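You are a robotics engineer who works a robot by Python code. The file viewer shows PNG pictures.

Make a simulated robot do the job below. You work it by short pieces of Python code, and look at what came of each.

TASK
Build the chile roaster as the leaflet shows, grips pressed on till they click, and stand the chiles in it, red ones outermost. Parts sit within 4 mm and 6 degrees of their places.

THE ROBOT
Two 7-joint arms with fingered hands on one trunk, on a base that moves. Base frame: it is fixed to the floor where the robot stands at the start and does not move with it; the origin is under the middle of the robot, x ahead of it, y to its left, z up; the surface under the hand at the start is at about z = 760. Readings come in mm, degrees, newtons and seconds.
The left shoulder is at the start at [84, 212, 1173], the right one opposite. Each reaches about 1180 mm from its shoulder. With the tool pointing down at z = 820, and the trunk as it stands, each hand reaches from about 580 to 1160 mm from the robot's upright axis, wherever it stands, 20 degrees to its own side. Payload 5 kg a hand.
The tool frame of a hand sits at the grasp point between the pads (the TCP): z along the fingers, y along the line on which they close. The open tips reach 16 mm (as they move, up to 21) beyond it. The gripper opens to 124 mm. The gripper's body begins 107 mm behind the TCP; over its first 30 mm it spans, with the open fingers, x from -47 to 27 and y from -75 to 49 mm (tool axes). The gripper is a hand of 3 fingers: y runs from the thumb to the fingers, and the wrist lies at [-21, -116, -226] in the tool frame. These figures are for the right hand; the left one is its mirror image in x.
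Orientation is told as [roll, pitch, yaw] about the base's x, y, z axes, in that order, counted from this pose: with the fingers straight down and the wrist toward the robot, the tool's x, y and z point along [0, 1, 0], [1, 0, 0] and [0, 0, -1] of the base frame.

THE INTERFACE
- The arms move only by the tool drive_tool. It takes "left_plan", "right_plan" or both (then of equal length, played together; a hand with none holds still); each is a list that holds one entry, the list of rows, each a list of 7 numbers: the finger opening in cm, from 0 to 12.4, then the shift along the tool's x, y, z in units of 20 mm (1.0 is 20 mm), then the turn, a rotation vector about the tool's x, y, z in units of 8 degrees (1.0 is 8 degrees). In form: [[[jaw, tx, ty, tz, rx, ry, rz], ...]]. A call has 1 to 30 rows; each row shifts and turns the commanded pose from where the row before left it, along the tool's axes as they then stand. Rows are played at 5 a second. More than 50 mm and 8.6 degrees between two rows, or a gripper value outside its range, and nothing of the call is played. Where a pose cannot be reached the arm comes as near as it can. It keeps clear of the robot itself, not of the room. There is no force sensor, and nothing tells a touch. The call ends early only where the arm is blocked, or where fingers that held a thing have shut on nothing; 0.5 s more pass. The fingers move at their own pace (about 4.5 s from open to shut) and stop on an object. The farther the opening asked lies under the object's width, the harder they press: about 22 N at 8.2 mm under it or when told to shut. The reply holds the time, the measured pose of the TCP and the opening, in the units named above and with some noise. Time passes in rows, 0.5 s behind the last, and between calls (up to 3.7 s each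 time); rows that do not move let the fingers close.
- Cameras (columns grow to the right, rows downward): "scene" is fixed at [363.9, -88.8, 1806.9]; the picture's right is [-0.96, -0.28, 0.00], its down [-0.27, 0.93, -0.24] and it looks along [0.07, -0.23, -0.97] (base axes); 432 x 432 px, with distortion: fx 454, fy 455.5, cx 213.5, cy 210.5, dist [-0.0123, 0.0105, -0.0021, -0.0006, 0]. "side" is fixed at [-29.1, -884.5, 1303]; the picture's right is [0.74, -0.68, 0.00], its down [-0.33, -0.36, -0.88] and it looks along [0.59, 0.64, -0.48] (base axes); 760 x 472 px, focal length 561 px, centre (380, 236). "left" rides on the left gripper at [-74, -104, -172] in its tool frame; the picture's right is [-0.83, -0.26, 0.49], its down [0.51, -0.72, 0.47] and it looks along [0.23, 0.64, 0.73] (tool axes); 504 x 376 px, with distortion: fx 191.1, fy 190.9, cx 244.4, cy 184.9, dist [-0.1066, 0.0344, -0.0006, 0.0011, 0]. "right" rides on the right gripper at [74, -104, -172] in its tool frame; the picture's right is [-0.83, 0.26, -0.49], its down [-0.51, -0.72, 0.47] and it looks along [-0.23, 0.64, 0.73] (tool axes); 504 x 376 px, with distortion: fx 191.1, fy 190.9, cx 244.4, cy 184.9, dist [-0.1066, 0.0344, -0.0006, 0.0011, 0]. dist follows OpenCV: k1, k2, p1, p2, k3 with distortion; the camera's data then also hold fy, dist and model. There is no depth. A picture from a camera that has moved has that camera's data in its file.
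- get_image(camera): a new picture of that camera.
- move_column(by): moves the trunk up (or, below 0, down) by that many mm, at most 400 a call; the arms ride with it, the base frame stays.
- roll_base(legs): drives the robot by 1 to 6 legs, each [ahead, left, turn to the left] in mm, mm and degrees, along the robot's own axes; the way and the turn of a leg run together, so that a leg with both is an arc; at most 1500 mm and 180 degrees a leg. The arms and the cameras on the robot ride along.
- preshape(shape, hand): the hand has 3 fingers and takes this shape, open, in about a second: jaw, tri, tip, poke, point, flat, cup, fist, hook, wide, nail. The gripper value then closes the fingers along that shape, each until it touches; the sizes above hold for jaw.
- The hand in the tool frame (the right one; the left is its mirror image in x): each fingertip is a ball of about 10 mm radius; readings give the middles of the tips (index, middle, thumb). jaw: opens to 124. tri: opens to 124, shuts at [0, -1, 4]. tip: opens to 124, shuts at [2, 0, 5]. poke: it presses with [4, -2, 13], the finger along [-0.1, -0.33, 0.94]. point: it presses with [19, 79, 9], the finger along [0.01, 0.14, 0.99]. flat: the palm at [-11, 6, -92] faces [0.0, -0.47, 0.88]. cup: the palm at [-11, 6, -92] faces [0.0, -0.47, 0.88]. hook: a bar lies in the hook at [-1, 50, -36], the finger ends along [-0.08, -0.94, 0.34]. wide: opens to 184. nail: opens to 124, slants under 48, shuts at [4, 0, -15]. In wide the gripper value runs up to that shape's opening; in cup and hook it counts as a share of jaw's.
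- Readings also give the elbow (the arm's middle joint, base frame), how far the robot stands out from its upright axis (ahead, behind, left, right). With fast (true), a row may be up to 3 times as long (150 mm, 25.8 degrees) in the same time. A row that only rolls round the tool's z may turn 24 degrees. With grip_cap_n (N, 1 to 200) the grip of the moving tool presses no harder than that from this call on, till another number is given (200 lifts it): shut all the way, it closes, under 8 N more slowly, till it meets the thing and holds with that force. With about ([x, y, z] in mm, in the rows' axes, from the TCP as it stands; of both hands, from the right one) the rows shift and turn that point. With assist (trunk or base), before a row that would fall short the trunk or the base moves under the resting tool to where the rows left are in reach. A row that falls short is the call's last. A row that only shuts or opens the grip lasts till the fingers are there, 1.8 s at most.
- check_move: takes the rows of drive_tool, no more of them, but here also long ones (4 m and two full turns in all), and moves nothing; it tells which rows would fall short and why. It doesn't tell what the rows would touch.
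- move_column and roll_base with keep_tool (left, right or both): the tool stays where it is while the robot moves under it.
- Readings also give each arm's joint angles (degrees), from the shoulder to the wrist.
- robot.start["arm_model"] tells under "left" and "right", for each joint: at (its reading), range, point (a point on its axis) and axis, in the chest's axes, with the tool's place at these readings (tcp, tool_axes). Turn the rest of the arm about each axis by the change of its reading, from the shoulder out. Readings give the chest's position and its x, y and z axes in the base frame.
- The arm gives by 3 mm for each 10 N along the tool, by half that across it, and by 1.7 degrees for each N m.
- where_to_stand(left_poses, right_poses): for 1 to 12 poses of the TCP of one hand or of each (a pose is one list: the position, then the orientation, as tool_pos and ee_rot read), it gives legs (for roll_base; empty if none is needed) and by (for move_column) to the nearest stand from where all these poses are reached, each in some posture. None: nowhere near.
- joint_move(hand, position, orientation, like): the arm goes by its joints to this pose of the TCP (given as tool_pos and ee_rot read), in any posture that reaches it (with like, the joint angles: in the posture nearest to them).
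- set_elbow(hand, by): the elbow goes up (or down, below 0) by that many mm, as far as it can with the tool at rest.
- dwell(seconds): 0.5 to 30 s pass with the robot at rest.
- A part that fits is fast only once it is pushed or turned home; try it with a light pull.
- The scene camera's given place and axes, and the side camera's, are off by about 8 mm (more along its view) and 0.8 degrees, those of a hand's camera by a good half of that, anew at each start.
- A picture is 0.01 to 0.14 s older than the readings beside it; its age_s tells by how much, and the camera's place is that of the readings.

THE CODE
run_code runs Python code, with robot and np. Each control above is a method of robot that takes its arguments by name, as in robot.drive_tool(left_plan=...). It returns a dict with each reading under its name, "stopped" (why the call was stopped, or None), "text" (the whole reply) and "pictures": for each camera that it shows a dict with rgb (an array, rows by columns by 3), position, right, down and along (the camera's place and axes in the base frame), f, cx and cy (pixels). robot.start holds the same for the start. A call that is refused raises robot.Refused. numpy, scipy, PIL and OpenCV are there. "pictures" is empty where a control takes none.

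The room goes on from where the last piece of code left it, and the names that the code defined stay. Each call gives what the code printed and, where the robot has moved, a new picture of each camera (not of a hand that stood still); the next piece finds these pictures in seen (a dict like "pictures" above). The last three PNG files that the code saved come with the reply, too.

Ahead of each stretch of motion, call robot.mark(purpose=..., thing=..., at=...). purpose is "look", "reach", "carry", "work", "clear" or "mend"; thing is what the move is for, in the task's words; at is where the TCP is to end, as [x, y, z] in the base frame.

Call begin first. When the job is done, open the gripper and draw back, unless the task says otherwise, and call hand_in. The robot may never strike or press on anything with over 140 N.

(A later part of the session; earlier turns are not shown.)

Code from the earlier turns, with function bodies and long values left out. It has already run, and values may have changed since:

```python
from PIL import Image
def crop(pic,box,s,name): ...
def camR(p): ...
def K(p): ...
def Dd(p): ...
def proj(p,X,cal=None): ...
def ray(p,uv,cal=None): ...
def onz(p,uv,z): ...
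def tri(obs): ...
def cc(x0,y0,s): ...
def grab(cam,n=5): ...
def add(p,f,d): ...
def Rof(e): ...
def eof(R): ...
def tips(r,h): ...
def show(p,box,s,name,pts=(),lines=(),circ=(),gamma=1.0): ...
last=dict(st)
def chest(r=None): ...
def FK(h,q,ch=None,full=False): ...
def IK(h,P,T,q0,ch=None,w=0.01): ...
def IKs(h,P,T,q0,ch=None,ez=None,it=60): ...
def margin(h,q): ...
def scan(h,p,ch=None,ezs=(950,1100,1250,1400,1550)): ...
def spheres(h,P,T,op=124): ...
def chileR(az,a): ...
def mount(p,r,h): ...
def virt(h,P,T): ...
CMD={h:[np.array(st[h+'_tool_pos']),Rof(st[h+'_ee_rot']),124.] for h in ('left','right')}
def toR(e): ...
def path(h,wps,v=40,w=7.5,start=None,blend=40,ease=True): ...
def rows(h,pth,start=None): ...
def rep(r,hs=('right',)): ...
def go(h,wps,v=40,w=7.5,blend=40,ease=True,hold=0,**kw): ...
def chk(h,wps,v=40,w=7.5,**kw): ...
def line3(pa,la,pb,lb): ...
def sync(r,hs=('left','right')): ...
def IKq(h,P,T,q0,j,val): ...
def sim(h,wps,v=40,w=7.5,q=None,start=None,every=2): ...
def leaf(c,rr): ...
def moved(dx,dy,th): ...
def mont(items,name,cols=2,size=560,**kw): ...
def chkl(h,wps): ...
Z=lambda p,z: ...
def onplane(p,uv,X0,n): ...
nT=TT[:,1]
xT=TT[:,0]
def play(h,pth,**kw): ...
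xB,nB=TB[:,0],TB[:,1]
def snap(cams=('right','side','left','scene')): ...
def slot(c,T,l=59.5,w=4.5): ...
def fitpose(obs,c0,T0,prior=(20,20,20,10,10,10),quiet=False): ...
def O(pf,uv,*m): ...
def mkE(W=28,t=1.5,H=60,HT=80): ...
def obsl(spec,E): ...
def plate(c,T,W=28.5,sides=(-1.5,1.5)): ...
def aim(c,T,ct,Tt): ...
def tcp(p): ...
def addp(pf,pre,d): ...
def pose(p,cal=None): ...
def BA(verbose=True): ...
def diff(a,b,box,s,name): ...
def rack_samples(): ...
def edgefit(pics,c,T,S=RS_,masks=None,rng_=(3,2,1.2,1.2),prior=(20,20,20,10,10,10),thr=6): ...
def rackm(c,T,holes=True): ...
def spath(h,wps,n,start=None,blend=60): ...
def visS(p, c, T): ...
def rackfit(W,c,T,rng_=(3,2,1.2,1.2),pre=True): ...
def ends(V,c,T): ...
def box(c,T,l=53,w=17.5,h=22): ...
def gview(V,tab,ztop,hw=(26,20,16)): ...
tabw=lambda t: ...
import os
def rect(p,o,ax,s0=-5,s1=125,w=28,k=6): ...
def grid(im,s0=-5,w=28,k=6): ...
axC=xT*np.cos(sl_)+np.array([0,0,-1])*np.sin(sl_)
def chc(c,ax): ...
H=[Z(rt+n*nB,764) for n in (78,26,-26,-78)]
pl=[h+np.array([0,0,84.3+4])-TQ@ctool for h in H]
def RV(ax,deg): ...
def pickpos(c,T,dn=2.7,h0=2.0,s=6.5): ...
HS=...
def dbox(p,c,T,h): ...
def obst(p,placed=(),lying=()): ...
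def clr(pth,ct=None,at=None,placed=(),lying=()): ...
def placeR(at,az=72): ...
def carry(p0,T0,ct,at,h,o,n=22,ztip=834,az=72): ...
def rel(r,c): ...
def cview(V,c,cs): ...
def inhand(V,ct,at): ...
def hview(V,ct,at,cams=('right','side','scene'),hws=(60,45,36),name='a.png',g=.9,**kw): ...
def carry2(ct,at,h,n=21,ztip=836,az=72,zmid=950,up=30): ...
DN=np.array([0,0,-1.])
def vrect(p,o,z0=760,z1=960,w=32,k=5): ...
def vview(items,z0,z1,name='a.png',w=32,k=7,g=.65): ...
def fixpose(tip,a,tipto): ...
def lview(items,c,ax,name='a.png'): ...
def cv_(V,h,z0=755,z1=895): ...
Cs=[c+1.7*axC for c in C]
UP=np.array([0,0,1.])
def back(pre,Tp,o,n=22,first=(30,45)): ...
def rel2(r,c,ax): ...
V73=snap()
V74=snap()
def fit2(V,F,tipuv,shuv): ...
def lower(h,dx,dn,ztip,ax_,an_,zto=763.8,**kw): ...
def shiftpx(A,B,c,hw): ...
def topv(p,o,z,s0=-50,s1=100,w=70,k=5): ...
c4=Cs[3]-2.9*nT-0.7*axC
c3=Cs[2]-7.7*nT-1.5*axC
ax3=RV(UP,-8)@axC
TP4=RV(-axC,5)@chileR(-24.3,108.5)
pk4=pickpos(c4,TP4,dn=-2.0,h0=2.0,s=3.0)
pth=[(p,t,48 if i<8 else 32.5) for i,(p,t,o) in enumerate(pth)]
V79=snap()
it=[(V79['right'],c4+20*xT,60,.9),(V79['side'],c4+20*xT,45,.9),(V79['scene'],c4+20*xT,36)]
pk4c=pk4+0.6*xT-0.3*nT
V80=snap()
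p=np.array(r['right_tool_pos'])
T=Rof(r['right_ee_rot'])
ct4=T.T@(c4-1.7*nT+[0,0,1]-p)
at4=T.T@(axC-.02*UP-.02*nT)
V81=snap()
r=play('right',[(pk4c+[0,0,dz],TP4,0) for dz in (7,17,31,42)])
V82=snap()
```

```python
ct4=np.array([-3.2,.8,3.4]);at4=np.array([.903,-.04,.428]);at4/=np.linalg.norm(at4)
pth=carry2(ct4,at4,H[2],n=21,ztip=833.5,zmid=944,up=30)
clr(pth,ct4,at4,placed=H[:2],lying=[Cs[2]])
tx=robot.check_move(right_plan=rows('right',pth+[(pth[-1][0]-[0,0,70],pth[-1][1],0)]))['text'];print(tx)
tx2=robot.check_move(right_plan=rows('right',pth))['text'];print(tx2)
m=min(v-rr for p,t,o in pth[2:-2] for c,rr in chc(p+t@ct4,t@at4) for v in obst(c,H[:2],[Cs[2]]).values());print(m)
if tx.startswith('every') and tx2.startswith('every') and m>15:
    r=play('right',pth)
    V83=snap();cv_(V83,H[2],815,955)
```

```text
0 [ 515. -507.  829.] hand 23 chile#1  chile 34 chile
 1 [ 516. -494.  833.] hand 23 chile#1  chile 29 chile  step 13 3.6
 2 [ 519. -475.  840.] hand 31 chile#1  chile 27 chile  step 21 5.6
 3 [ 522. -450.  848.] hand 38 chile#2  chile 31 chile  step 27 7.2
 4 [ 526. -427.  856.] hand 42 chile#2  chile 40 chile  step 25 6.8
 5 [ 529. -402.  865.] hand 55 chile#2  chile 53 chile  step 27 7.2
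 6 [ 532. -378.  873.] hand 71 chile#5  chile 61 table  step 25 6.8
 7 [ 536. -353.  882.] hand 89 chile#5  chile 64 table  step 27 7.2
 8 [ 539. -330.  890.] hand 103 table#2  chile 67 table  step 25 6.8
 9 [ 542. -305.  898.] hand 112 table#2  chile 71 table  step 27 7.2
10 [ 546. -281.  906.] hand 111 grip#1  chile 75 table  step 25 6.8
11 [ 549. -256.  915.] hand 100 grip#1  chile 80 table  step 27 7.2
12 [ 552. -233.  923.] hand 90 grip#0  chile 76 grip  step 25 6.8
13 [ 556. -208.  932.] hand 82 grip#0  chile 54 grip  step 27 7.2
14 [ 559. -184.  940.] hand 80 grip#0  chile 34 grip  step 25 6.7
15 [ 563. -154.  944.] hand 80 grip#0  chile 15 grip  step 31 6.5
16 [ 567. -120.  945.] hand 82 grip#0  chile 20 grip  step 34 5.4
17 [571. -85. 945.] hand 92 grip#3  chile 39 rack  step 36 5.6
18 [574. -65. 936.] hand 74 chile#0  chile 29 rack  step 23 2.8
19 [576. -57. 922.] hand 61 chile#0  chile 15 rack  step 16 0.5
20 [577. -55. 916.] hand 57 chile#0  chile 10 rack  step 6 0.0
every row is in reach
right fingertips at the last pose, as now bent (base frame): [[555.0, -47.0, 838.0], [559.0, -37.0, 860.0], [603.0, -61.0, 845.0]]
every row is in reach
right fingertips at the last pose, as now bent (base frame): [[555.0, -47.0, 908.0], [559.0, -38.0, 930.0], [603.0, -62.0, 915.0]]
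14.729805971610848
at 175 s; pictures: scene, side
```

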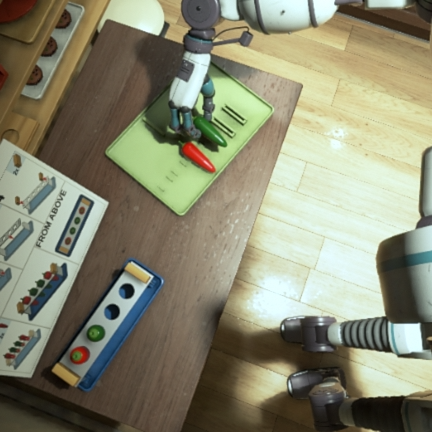

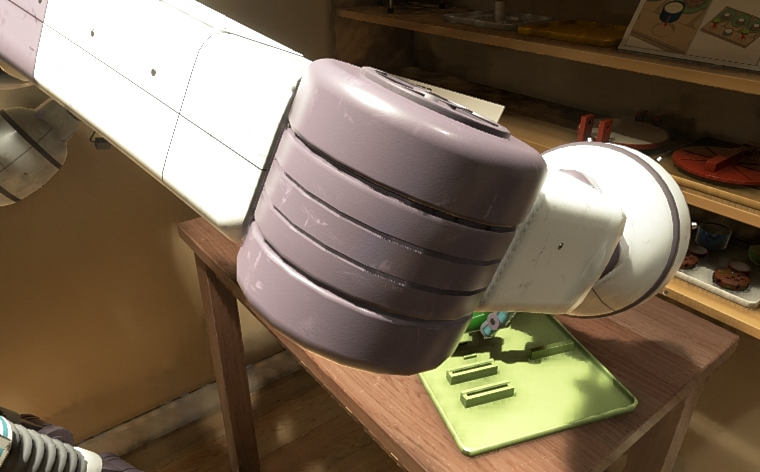

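```python
pth=carry2(ct4,at4,H[2],n=21,ztip=833.5,zmid=956,up=30)
tx=robot.check_move(right_plan=rows('right',pth+[(pth[-1][0]-[0,0,70],pth[-1][1],0)]))['text'];print(tx)
tx2=robot.check_move(right_plan=rows('right',pth))['text'];print(tx2)
m=min(v-rr for p,t,o in pth[2:-2] for c,rr in chc(p+t@ct4,t@at4) for v in obst(c,H[:2],[Cs[2]]).values());print(m)
if tx.startswith('every') and tx2.startswith('every') and m>15:
    r=play('right',pth)
    V83=snap();cv_(V83,H[2],815,955)
```

```text
every row is in reach
right fingertips at the last pose, as now bent (base frame): [[555.0, -47.0, 838.0], [559.0, -37.0, 860.0], [603.0, -61.0, 845.0]]
every row is in reach
right fingertips at the last pose, as now bent (base frame): [[555.0, -47.0, 908.0], [559.0, -37.0, 930.0], [603.0, -61.0, 915.0]]
24.551155278035164
t 179.9 stopped: None chest [-4.3, -57.6, 1294.5]
right [577.7, -54.2, 917.5] [-64.9, -2.3, 161.0] open 29.9 q [30.8, 51.6, -14.8, 108.1, 120.0, -71.0, -147.2] elb [292.1, -567.0, 993.6] tips [[8.5, 23.6, 5.2], [-15.0, 21.6, 5.2], [-0.1, -26.5, 2.6]] | err [0.91 0.75 1.17]
left right of picture = 0.39 xB -0.92 nB
right right of picture = -0.89 xB +0.46 nB
at 180 s; pictures: scene, right, side, a.png
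```

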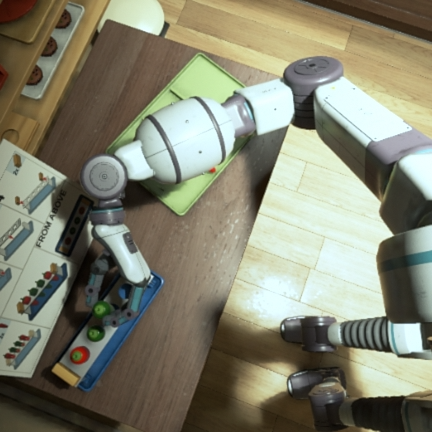

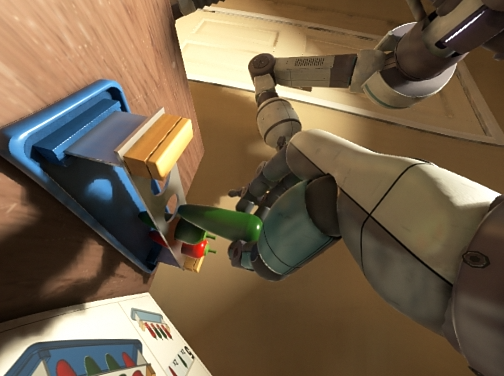

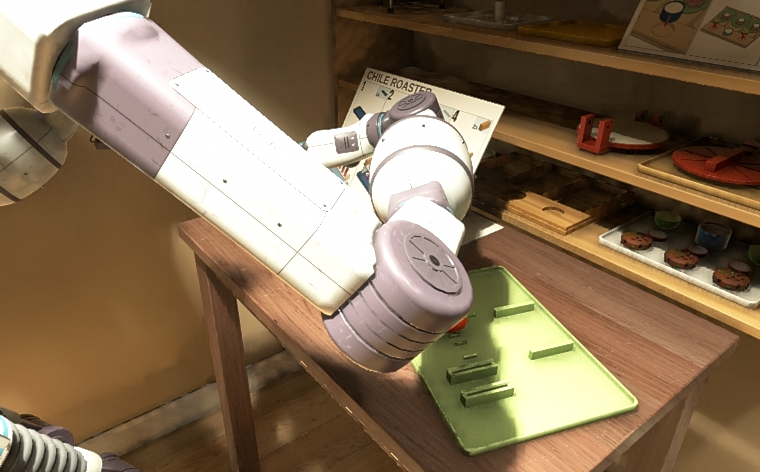

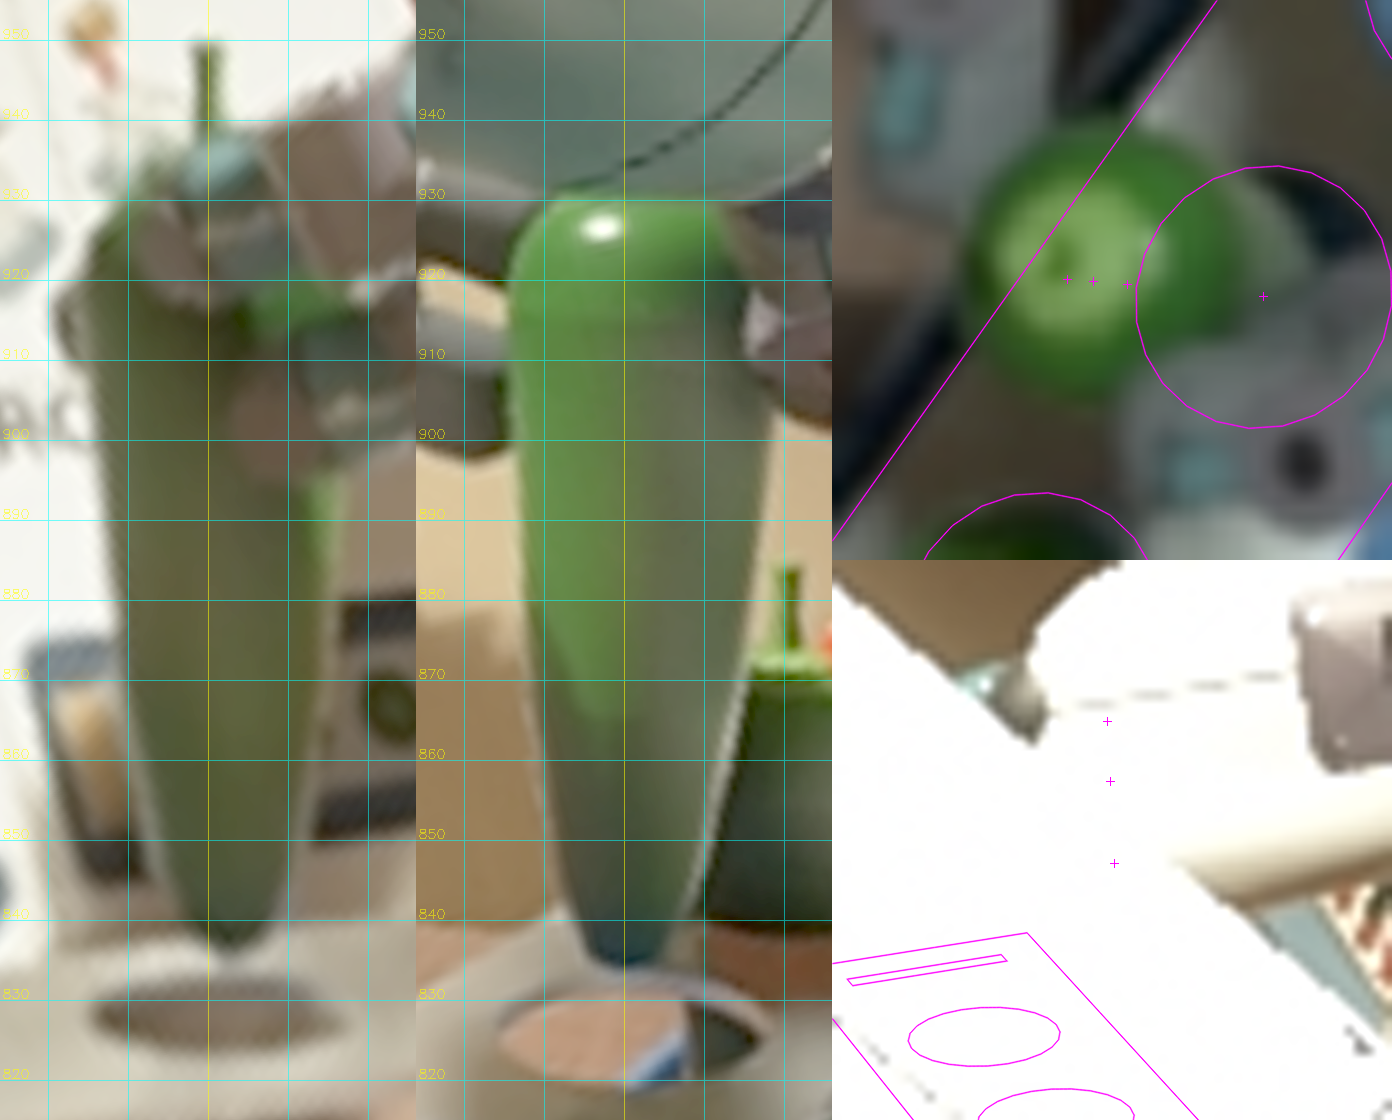

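```python
pth=lower(H[2],0,-1.7,833.6,1.25,-1.25,zto=763.4,placed=H[:2],lying=[Cs[2]])
p,t,_=pth[-1];print([(j,k,round(v-rr)) for j,(c,rr) in enumerate(HS) for k,v in obst(p+t@np.array(c),H[:2]).items() if v-rr<25])
r=play('right',pth)
V84=snap();cv_(V84,H[2])
```

```text
0 [575. -54. 909.] hand 55 chile#0
 1 [575. -54. 895.] hand 47 chile#0  step 14 0.0
 2 [575. -54. 880.] hand 35 rack#0  step 15 0.0
 3 [575. -54. 866.] hand 21 rack#0  step 14 0.0
 4 [575. -54. 854.] hand 10 rack#0  step 11 0.0
 5 [575. -54. 848.] hand 4 rack#0  step 6 0.0
 6 [575. -54. 846.] hand 1 rack#0  step 2 0.0
[(0, 'rack', 1), (1, 'rack', 24), (2, 'rack', 9), (3, 'rack', 11), (5, 'rack', 15), (6, 'grip', 24), (7, 'grip', 21), (8, 'grip', 7), (9, 'grip', 10)]
t 181.6 stopped: None chest [-4.5, -57.7, 1294.7]
right [575.5, -54.8, 847.8] [-66.0, -1.0, 161.0] open 29.9 q [28.0, 48.3, -16.3, 103.2, 117.6, -71.0, -155.4] elb [272.6, -554.1, 966.3] tips [[8.5, 23.6, 5.2], [-15.0, 21.6, 5.2], [-0.1, -26.5, 2.6]] | err [ 0.46 -0.31  1.75]
left right of picture = 0.39 xB -0.92 nB
right right of picture = -0.90 xB +0.44 nB
at 182 s; pictures: scene, right, side, a.png
```

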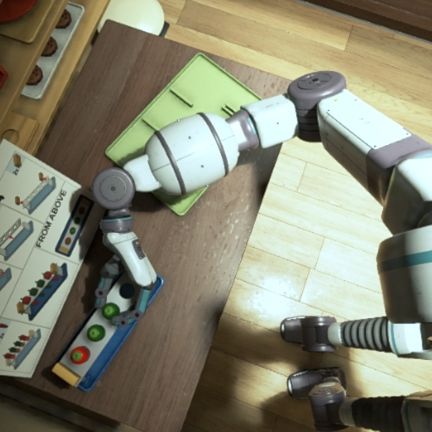

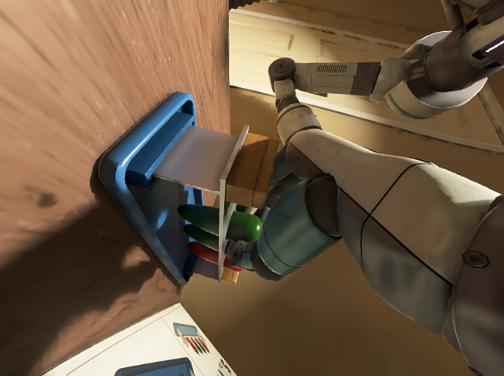

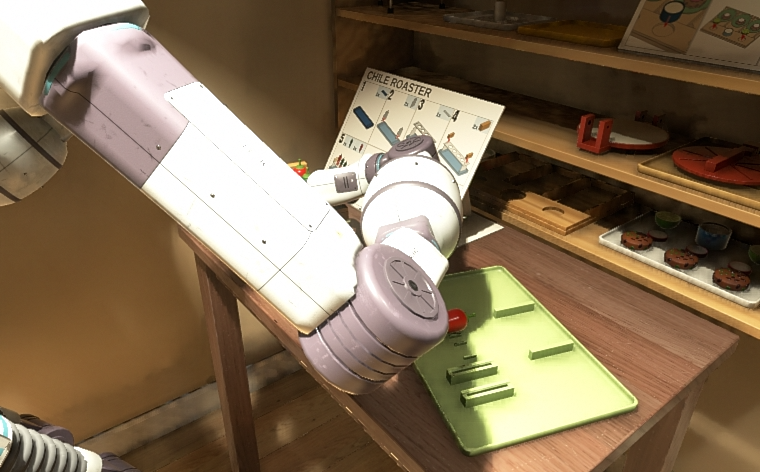

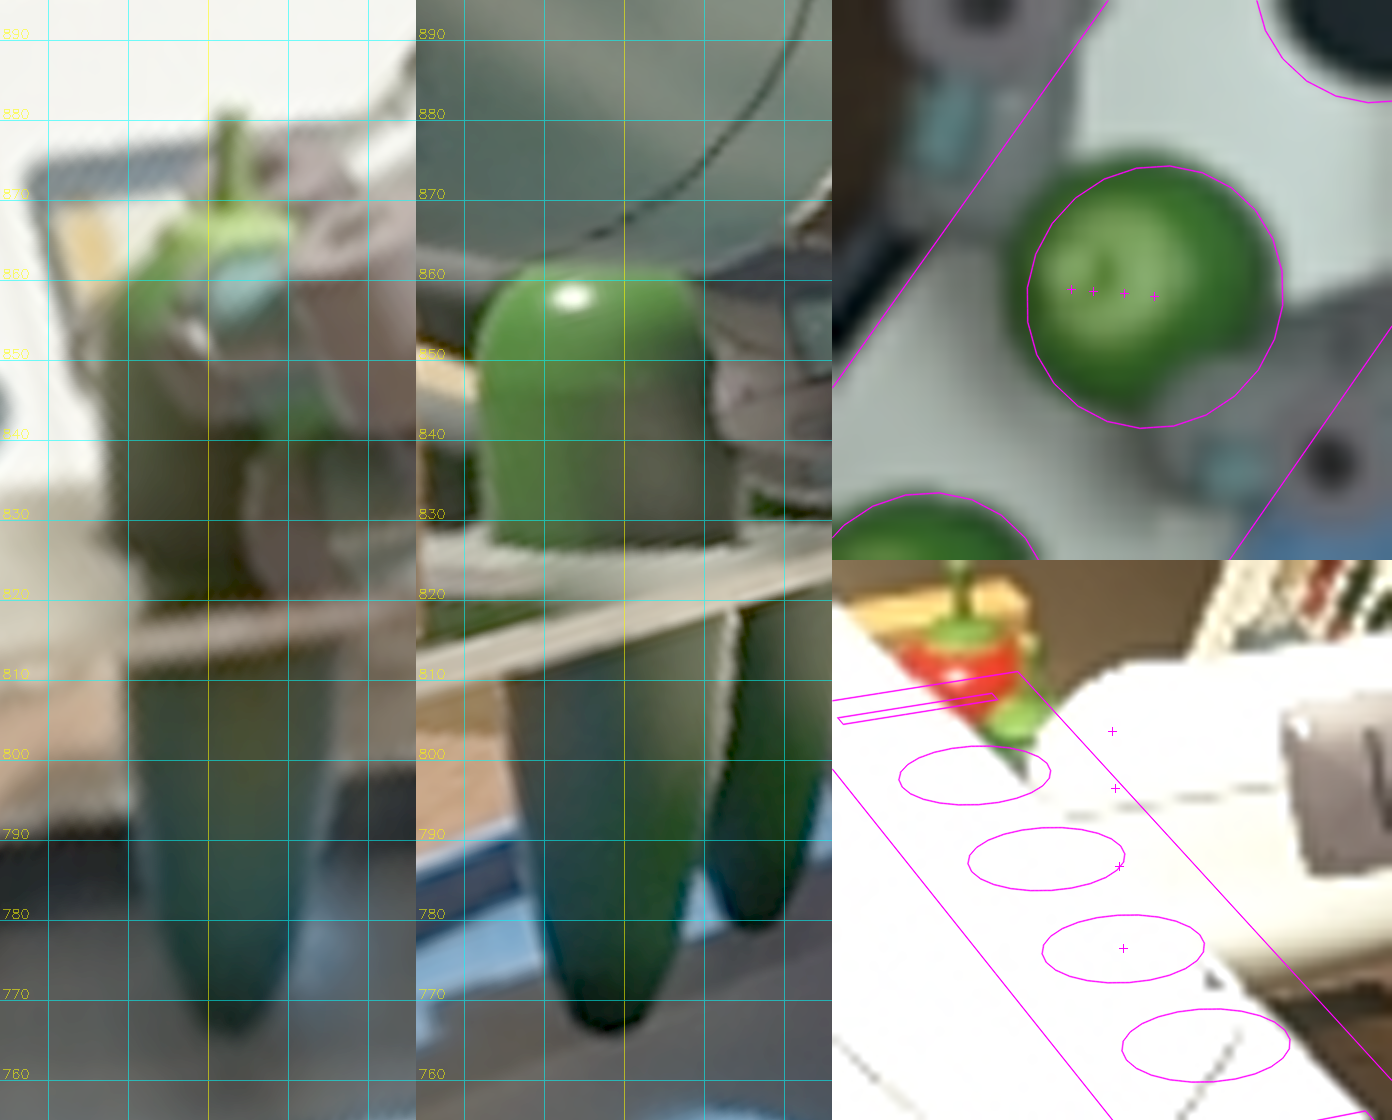

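```python
P,T,_=CMD['right']
P2=P-[0,0,1.7]-.9*xB+1.0*nB
r=play('right',[(P2,T,0)])
V85=snap()
robot.mark(purpose='clear',thing='second green chile',at=[float(x) for x in P2-16*nB+[0,0,48]])
r=play('right',[(P2,T,42)])
V86=snap();cv_(V85,H[2]);os.replace('a.png','b.png');cv_(V86,H[2])
Image.open('b.png').save('b.png')
lview([V82['right'],V84['side'],V82['scene']],Cs[2],axC,'c.png')
```

```text
t 182.1 stopped: None chest [-5.0, -57.2, 1295.1]
right [574.8, -53.4, 847.8] [-66.0, -1.2, 161.1] open 30.1 q [28.2, 48.1, -16.5, 102.8, 117.7, -71.2, -155.5] elb [274.8, -551.8, 965.8] tips [[8.3, 23.3, 5.2], [-15.0, 21.6, 5.2], [-0.1, -26.5, 2.6]] | err [-1.41  0.42  3.45]
t 183.6 stopped: None chest [-5.0, -57.2, 1295.6]
right [576.6, -54.1, 845.9] [-65.8, -1.1, 161.0] open 41.8 q [28.3, 48.1, -16.5, 102.8, 117.5, -71.1, -155.5] elb [274.8, -551.8, 965.8] tips [[8.8, 34.1, 5.4], [-16.4, 29.8, 5.1], [0.4, -32.1, 3.9]] | err [ 0.39 -0.28  1.55]
left right of picture = 0.39 xB -0.92 nB
right right of picture = -0.89 xB +0.45 nB
left right of picture = 0.39 xB -0.92 nB
right right of picture = -0.89 xB +0.45 nB
right down in picture = -0.79 nT -0.61 up
side down in picture = -0.66 nT -0.75 up
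scene down in picture = -0.97 nT +0.25 up
at 184 s; pictures: scene, right, side, a.png, b.png, c.png
```

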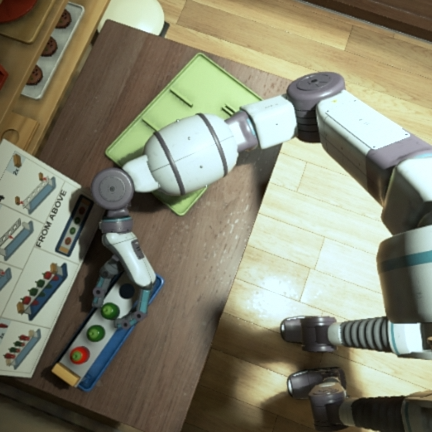

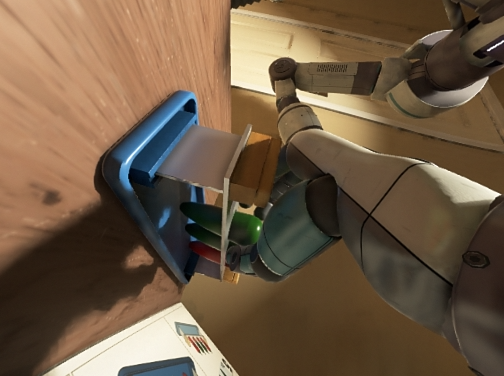

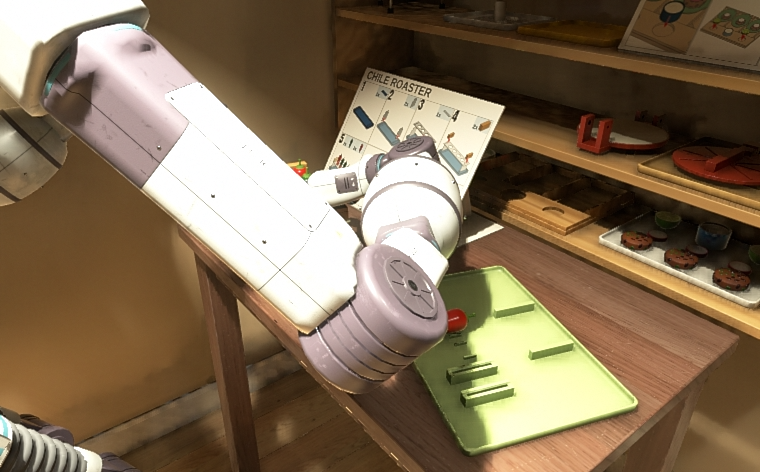

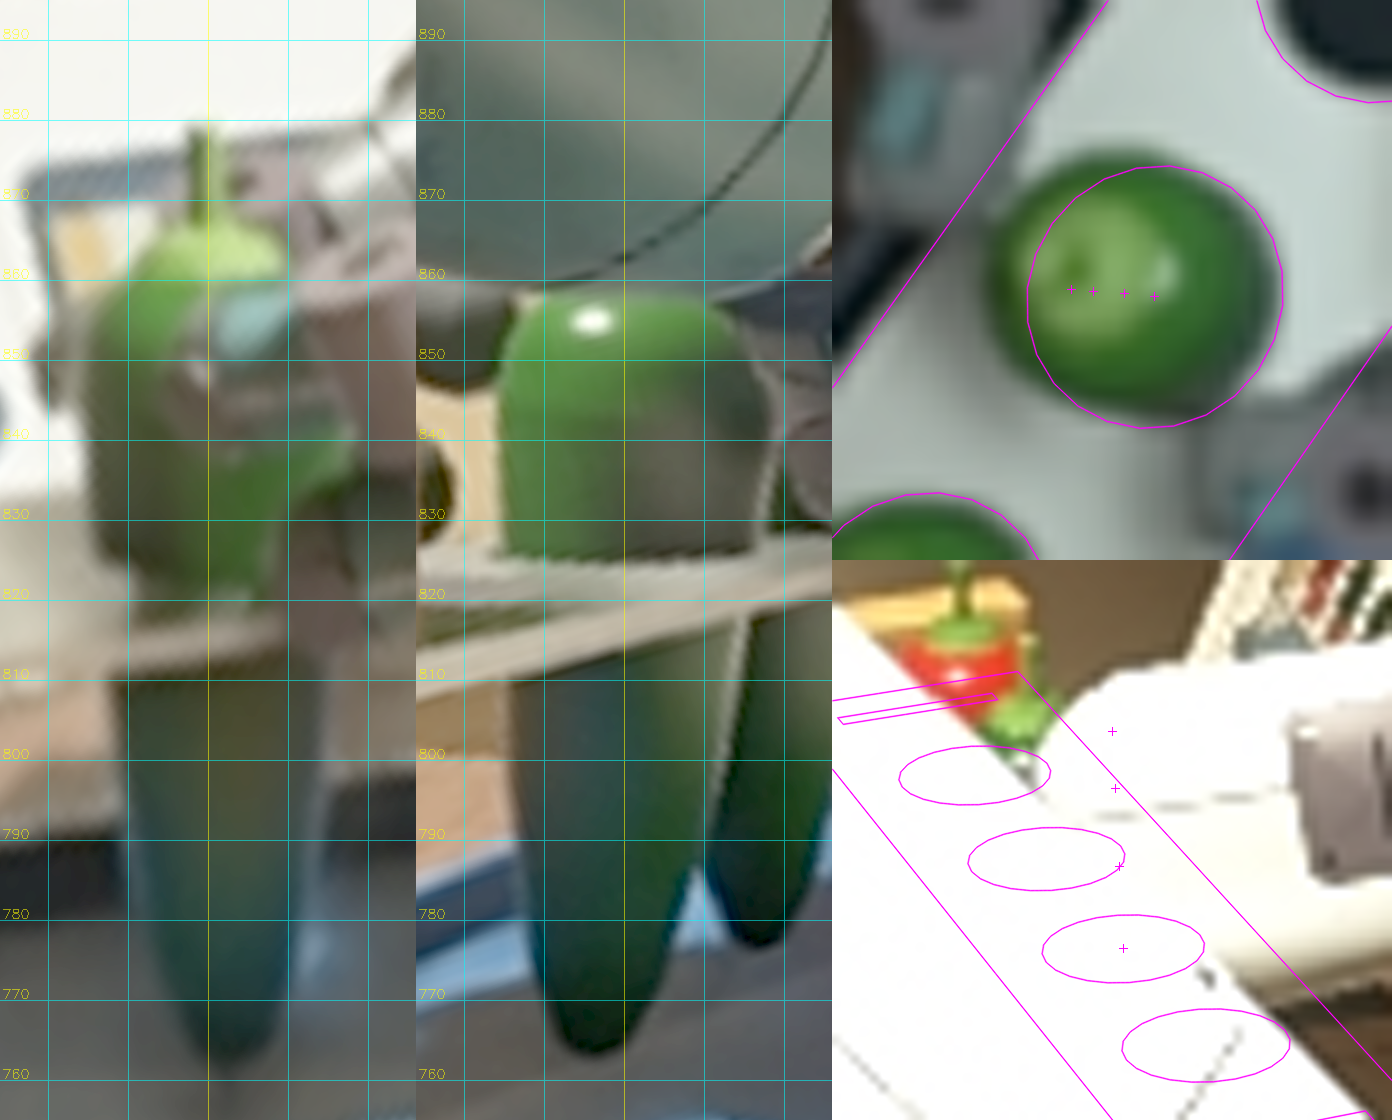

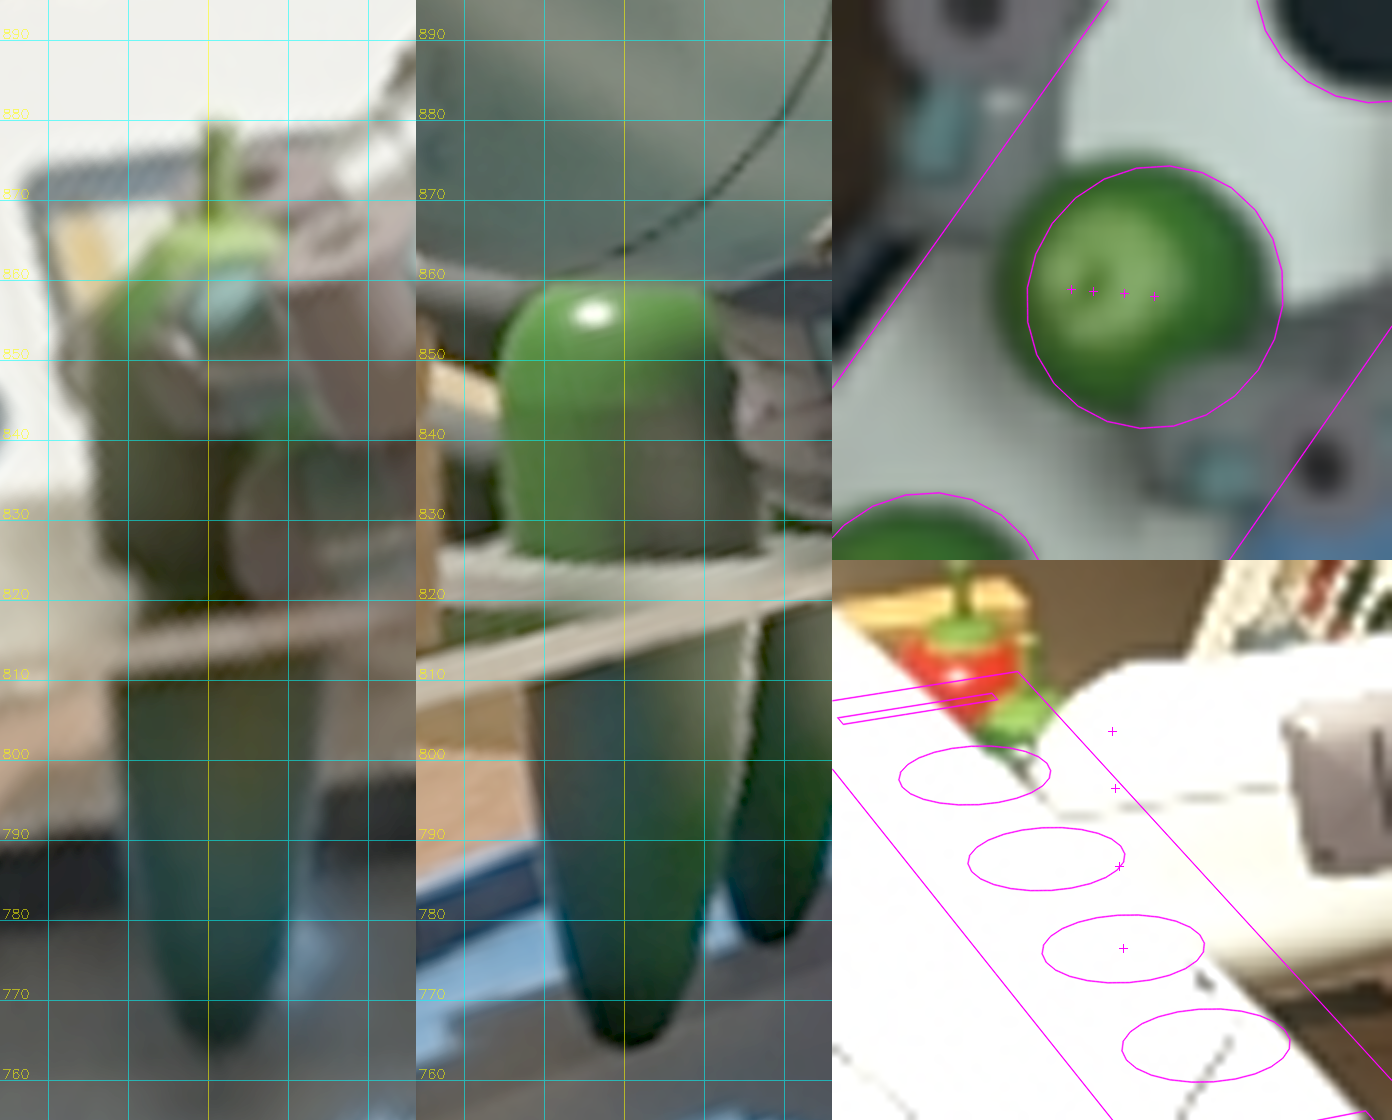

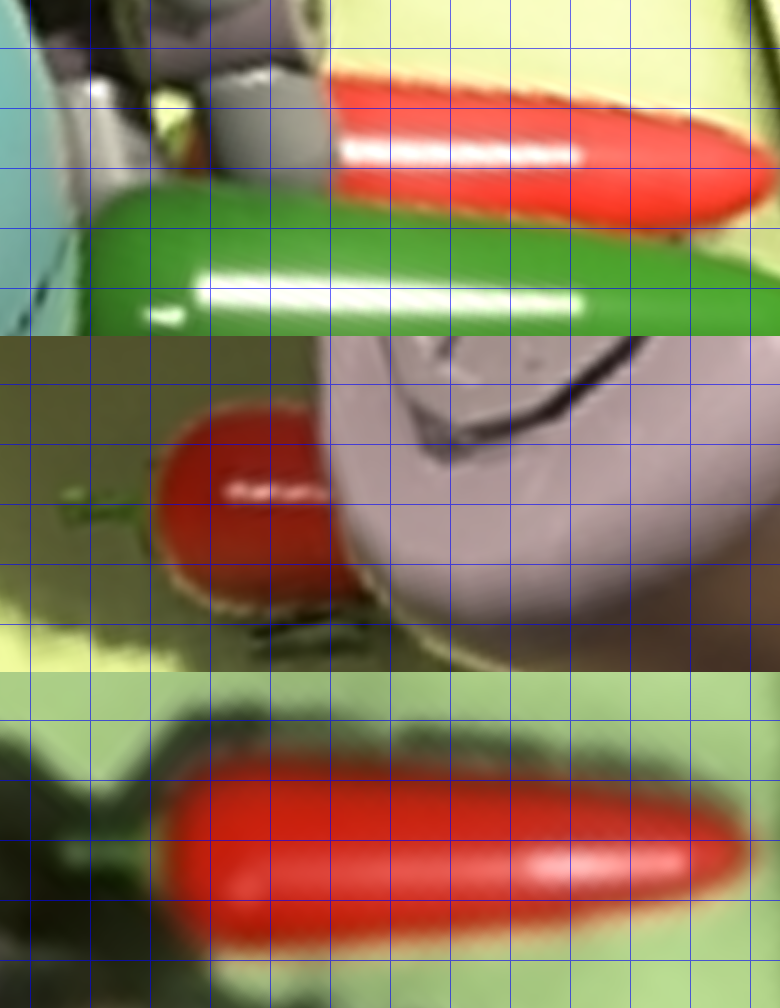

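```python
P3=Z(P2,848.3)+.4*xB
robot.mark(purpose='mend',thing='second green chile: set it upright in its hole',at=[float(x) for x in P3])
r=play('right',[(P3,T,41),(P3,T,0)],grip_cap_n=4)
V87=snap();cv_(V87,H[2])
```

```text
t 185.1 stopped: None chest [-4.8, -57.3, 1295.6]
right [576.7, -54.6, 848.4] [-65.8, -1.1, 161.0] open 31.9 q [28.3, 48.3, -16.4, 103.2, 117.5, -71.1, -155.1] elb [274.2, -550.9, 967.1] tips [[9.9, 28.1, 4.0], [-15.7, 24.3, 4.5], [0.0, -25.7, 2.8]] | err [ 0.87 -0.9   0.1 ]
left right of picture = 0.39 xB -0.92 nB
right right of picture = -0.89 xB +0.45 nB
at 185 s; pictures: scene, right, side, a.png
```

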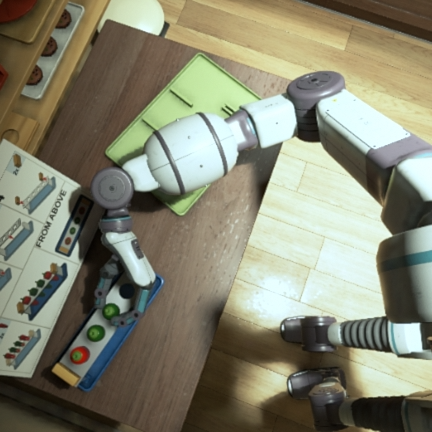

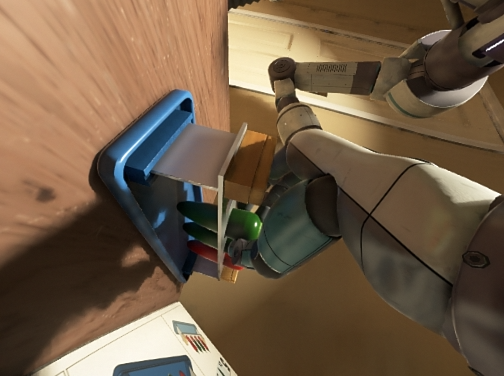

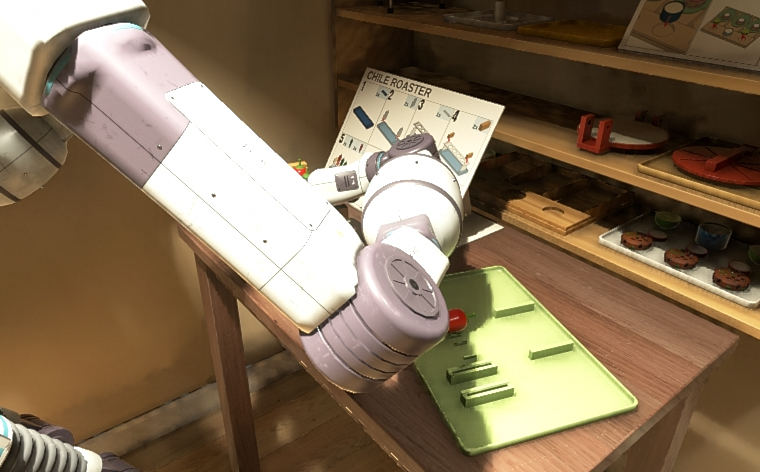

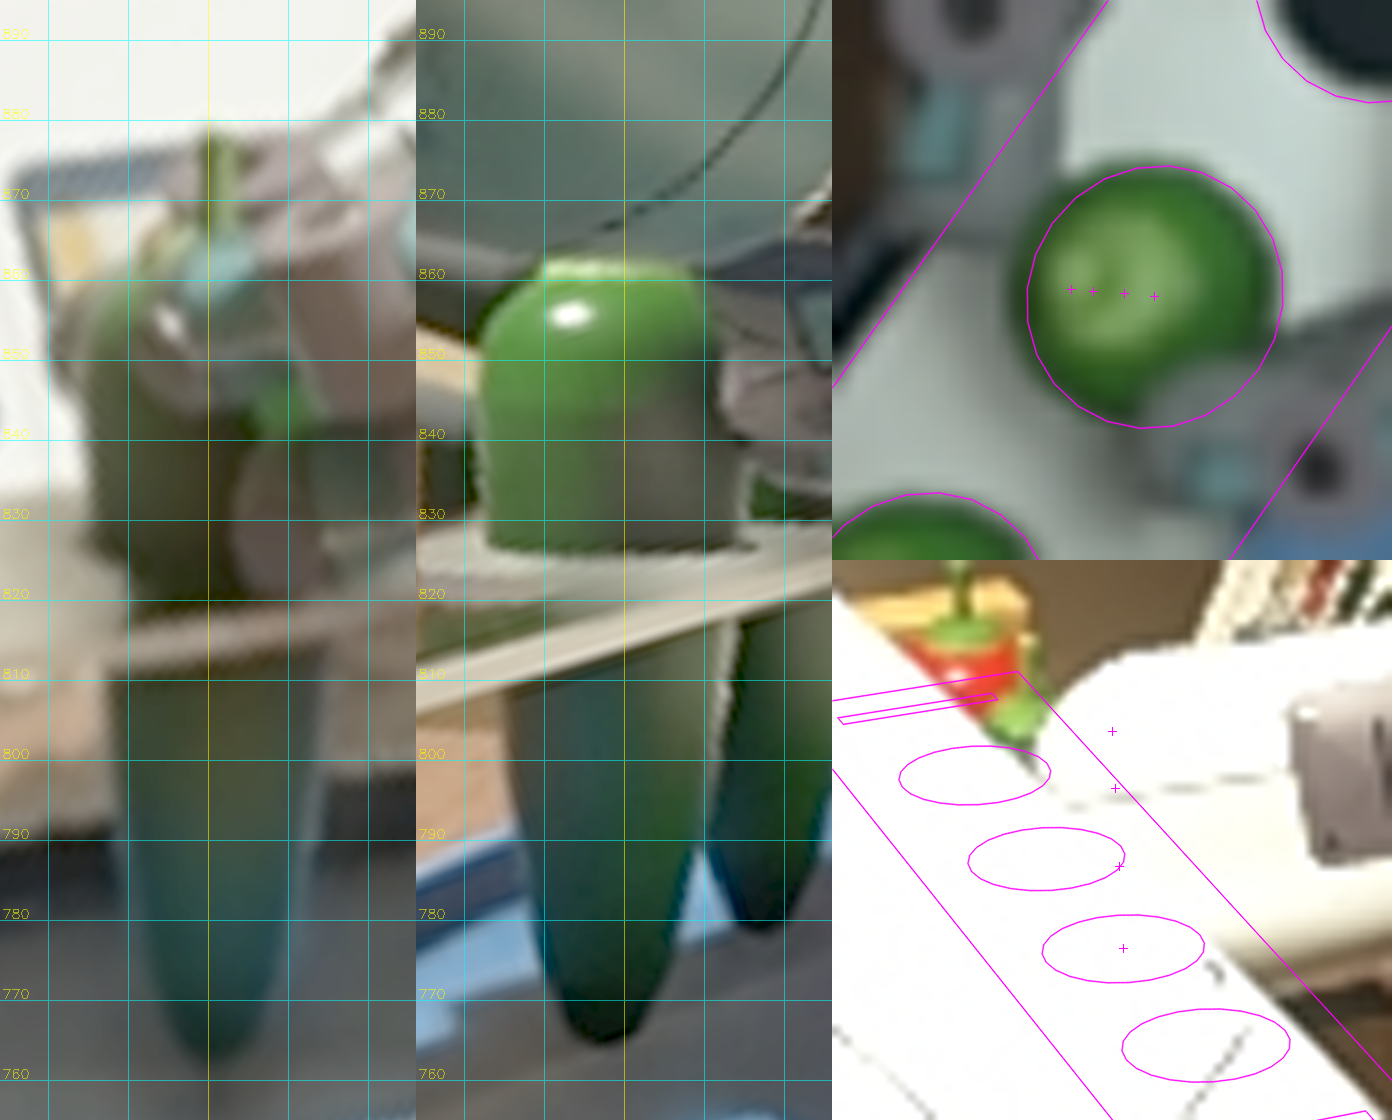

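```python
ti=tips(last,'right')[0]
a=DN+np.tan(np.radians(0.8))*xB
P4,T4=fixpose(ti,a,ti-1.4*xB+.6*nB)
r=play('right',[(P4,T4,0),(P4,T4,0)])
V88=snap();cv_(V88,H[2])
```

```text
t 185.7 stopped: None chest [-5.0, -57.3, 1295.6]
right [576.6, -54.6, 848.6] [-66.2, -0.5, 161.0] open 31.4 q [28.1, 48.3, -16.2, 103.3, 117.4, -71.0, -155.6] elb [274.2, -550.9, 967.1] tips [[9.9, 28.1, 4.0], [-15.9, 23.1, 4.7], [0.0, -25.7, 2.8]] | err [-0.61 -1.08 -0.08]
left right of picture = 0.39 xB -0.92 nB
right right of picture = -0.89 xB +0.45 nB
at 186 s; pictures: scene, side, a.png
```

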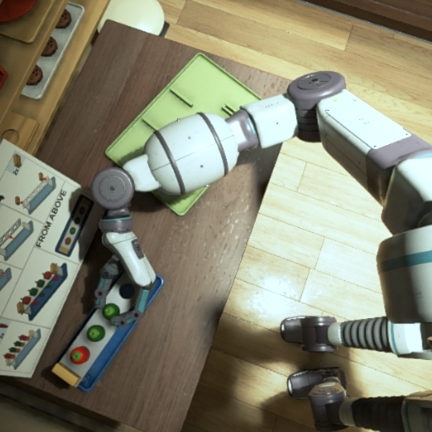

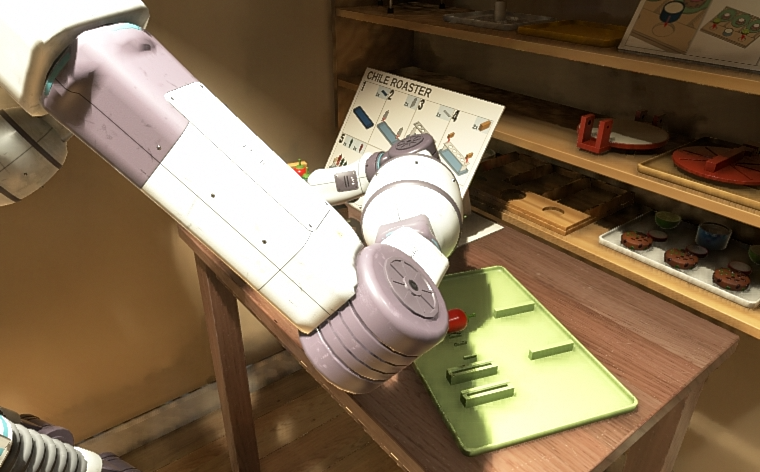

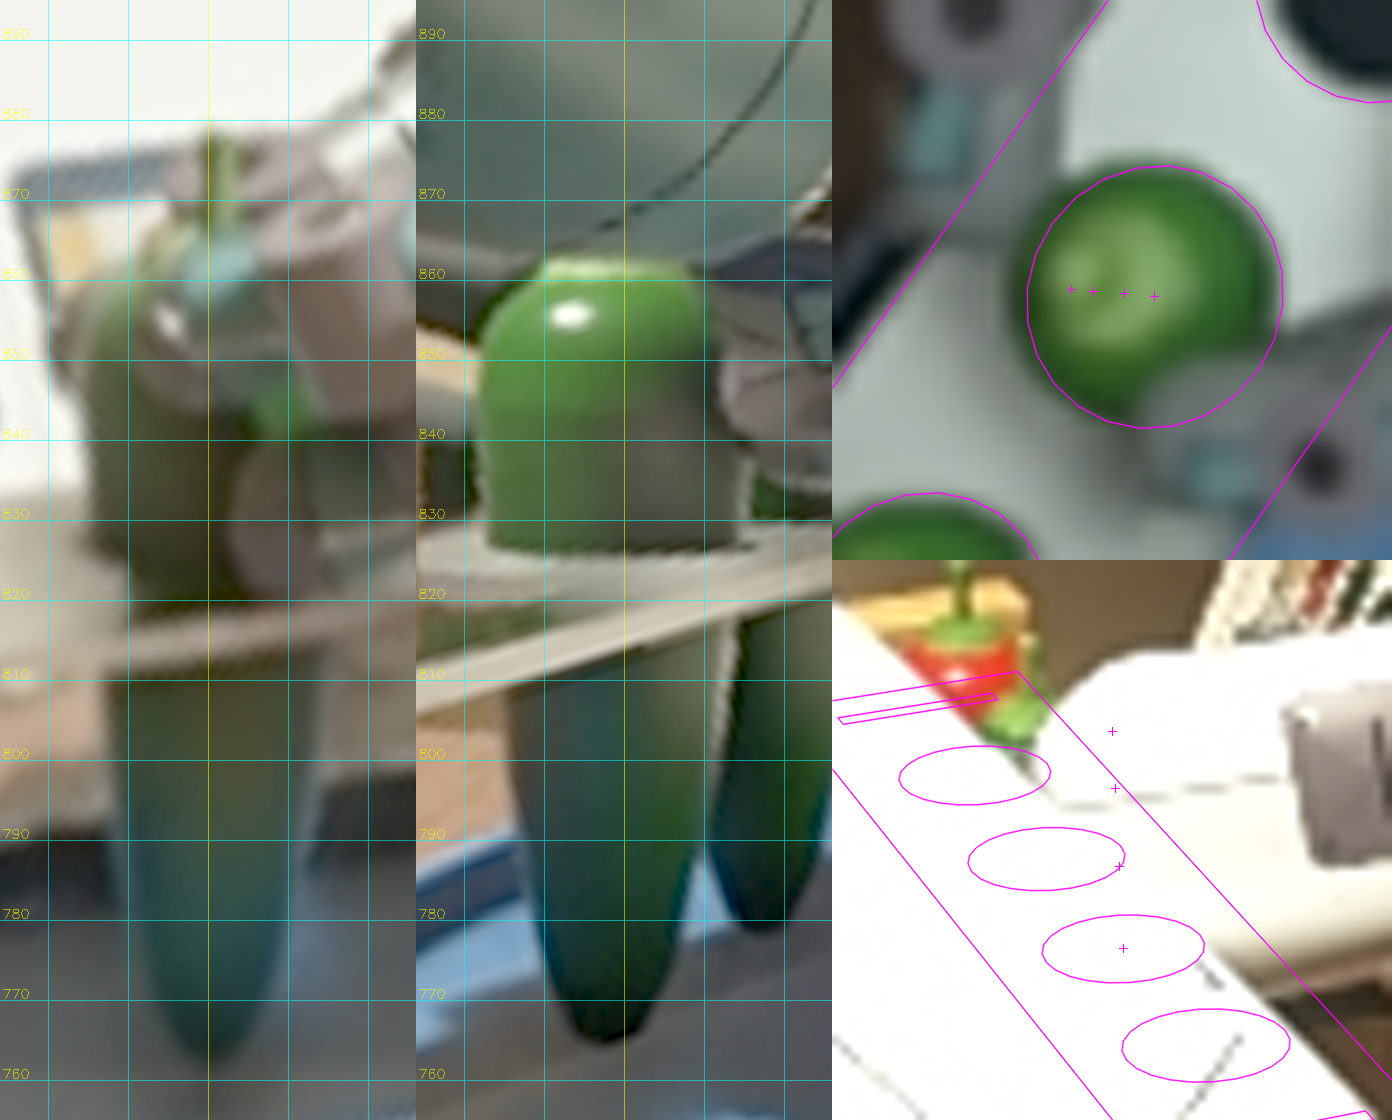

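```python
robot.mark(purpose='clear',thing='second green chile',at=[float(x) for x in P4-16*nB+[0,0,48]])
r=play('right',[(P4,T4,42)])
V89=snap();cv_(V89,H[2])
```

```text
t 187.1 stopped: None chest [-4.9, -57.2, 1295.6]
right [576.7, -54.6, 848.6] [-66.2, -0.6, 161.0] open 41.4 q [28.1, 48.3, -16.2, 103.3, 117.4, -71.0, -155.6] elb [274.2, -550.9, 967.1] tips [[8.5, 30.2, 5.1], [-15.9, 29.7, 5.8], [0.6, -31.2, 2.5]] | err [-0.51 -1.08 -0.08]
left right of picture = 0.39 xB -0.92 nB
right right of picture = -0.89 xB +0.45 nB
at 187 s; pictures: scene, right, side, a.png
```

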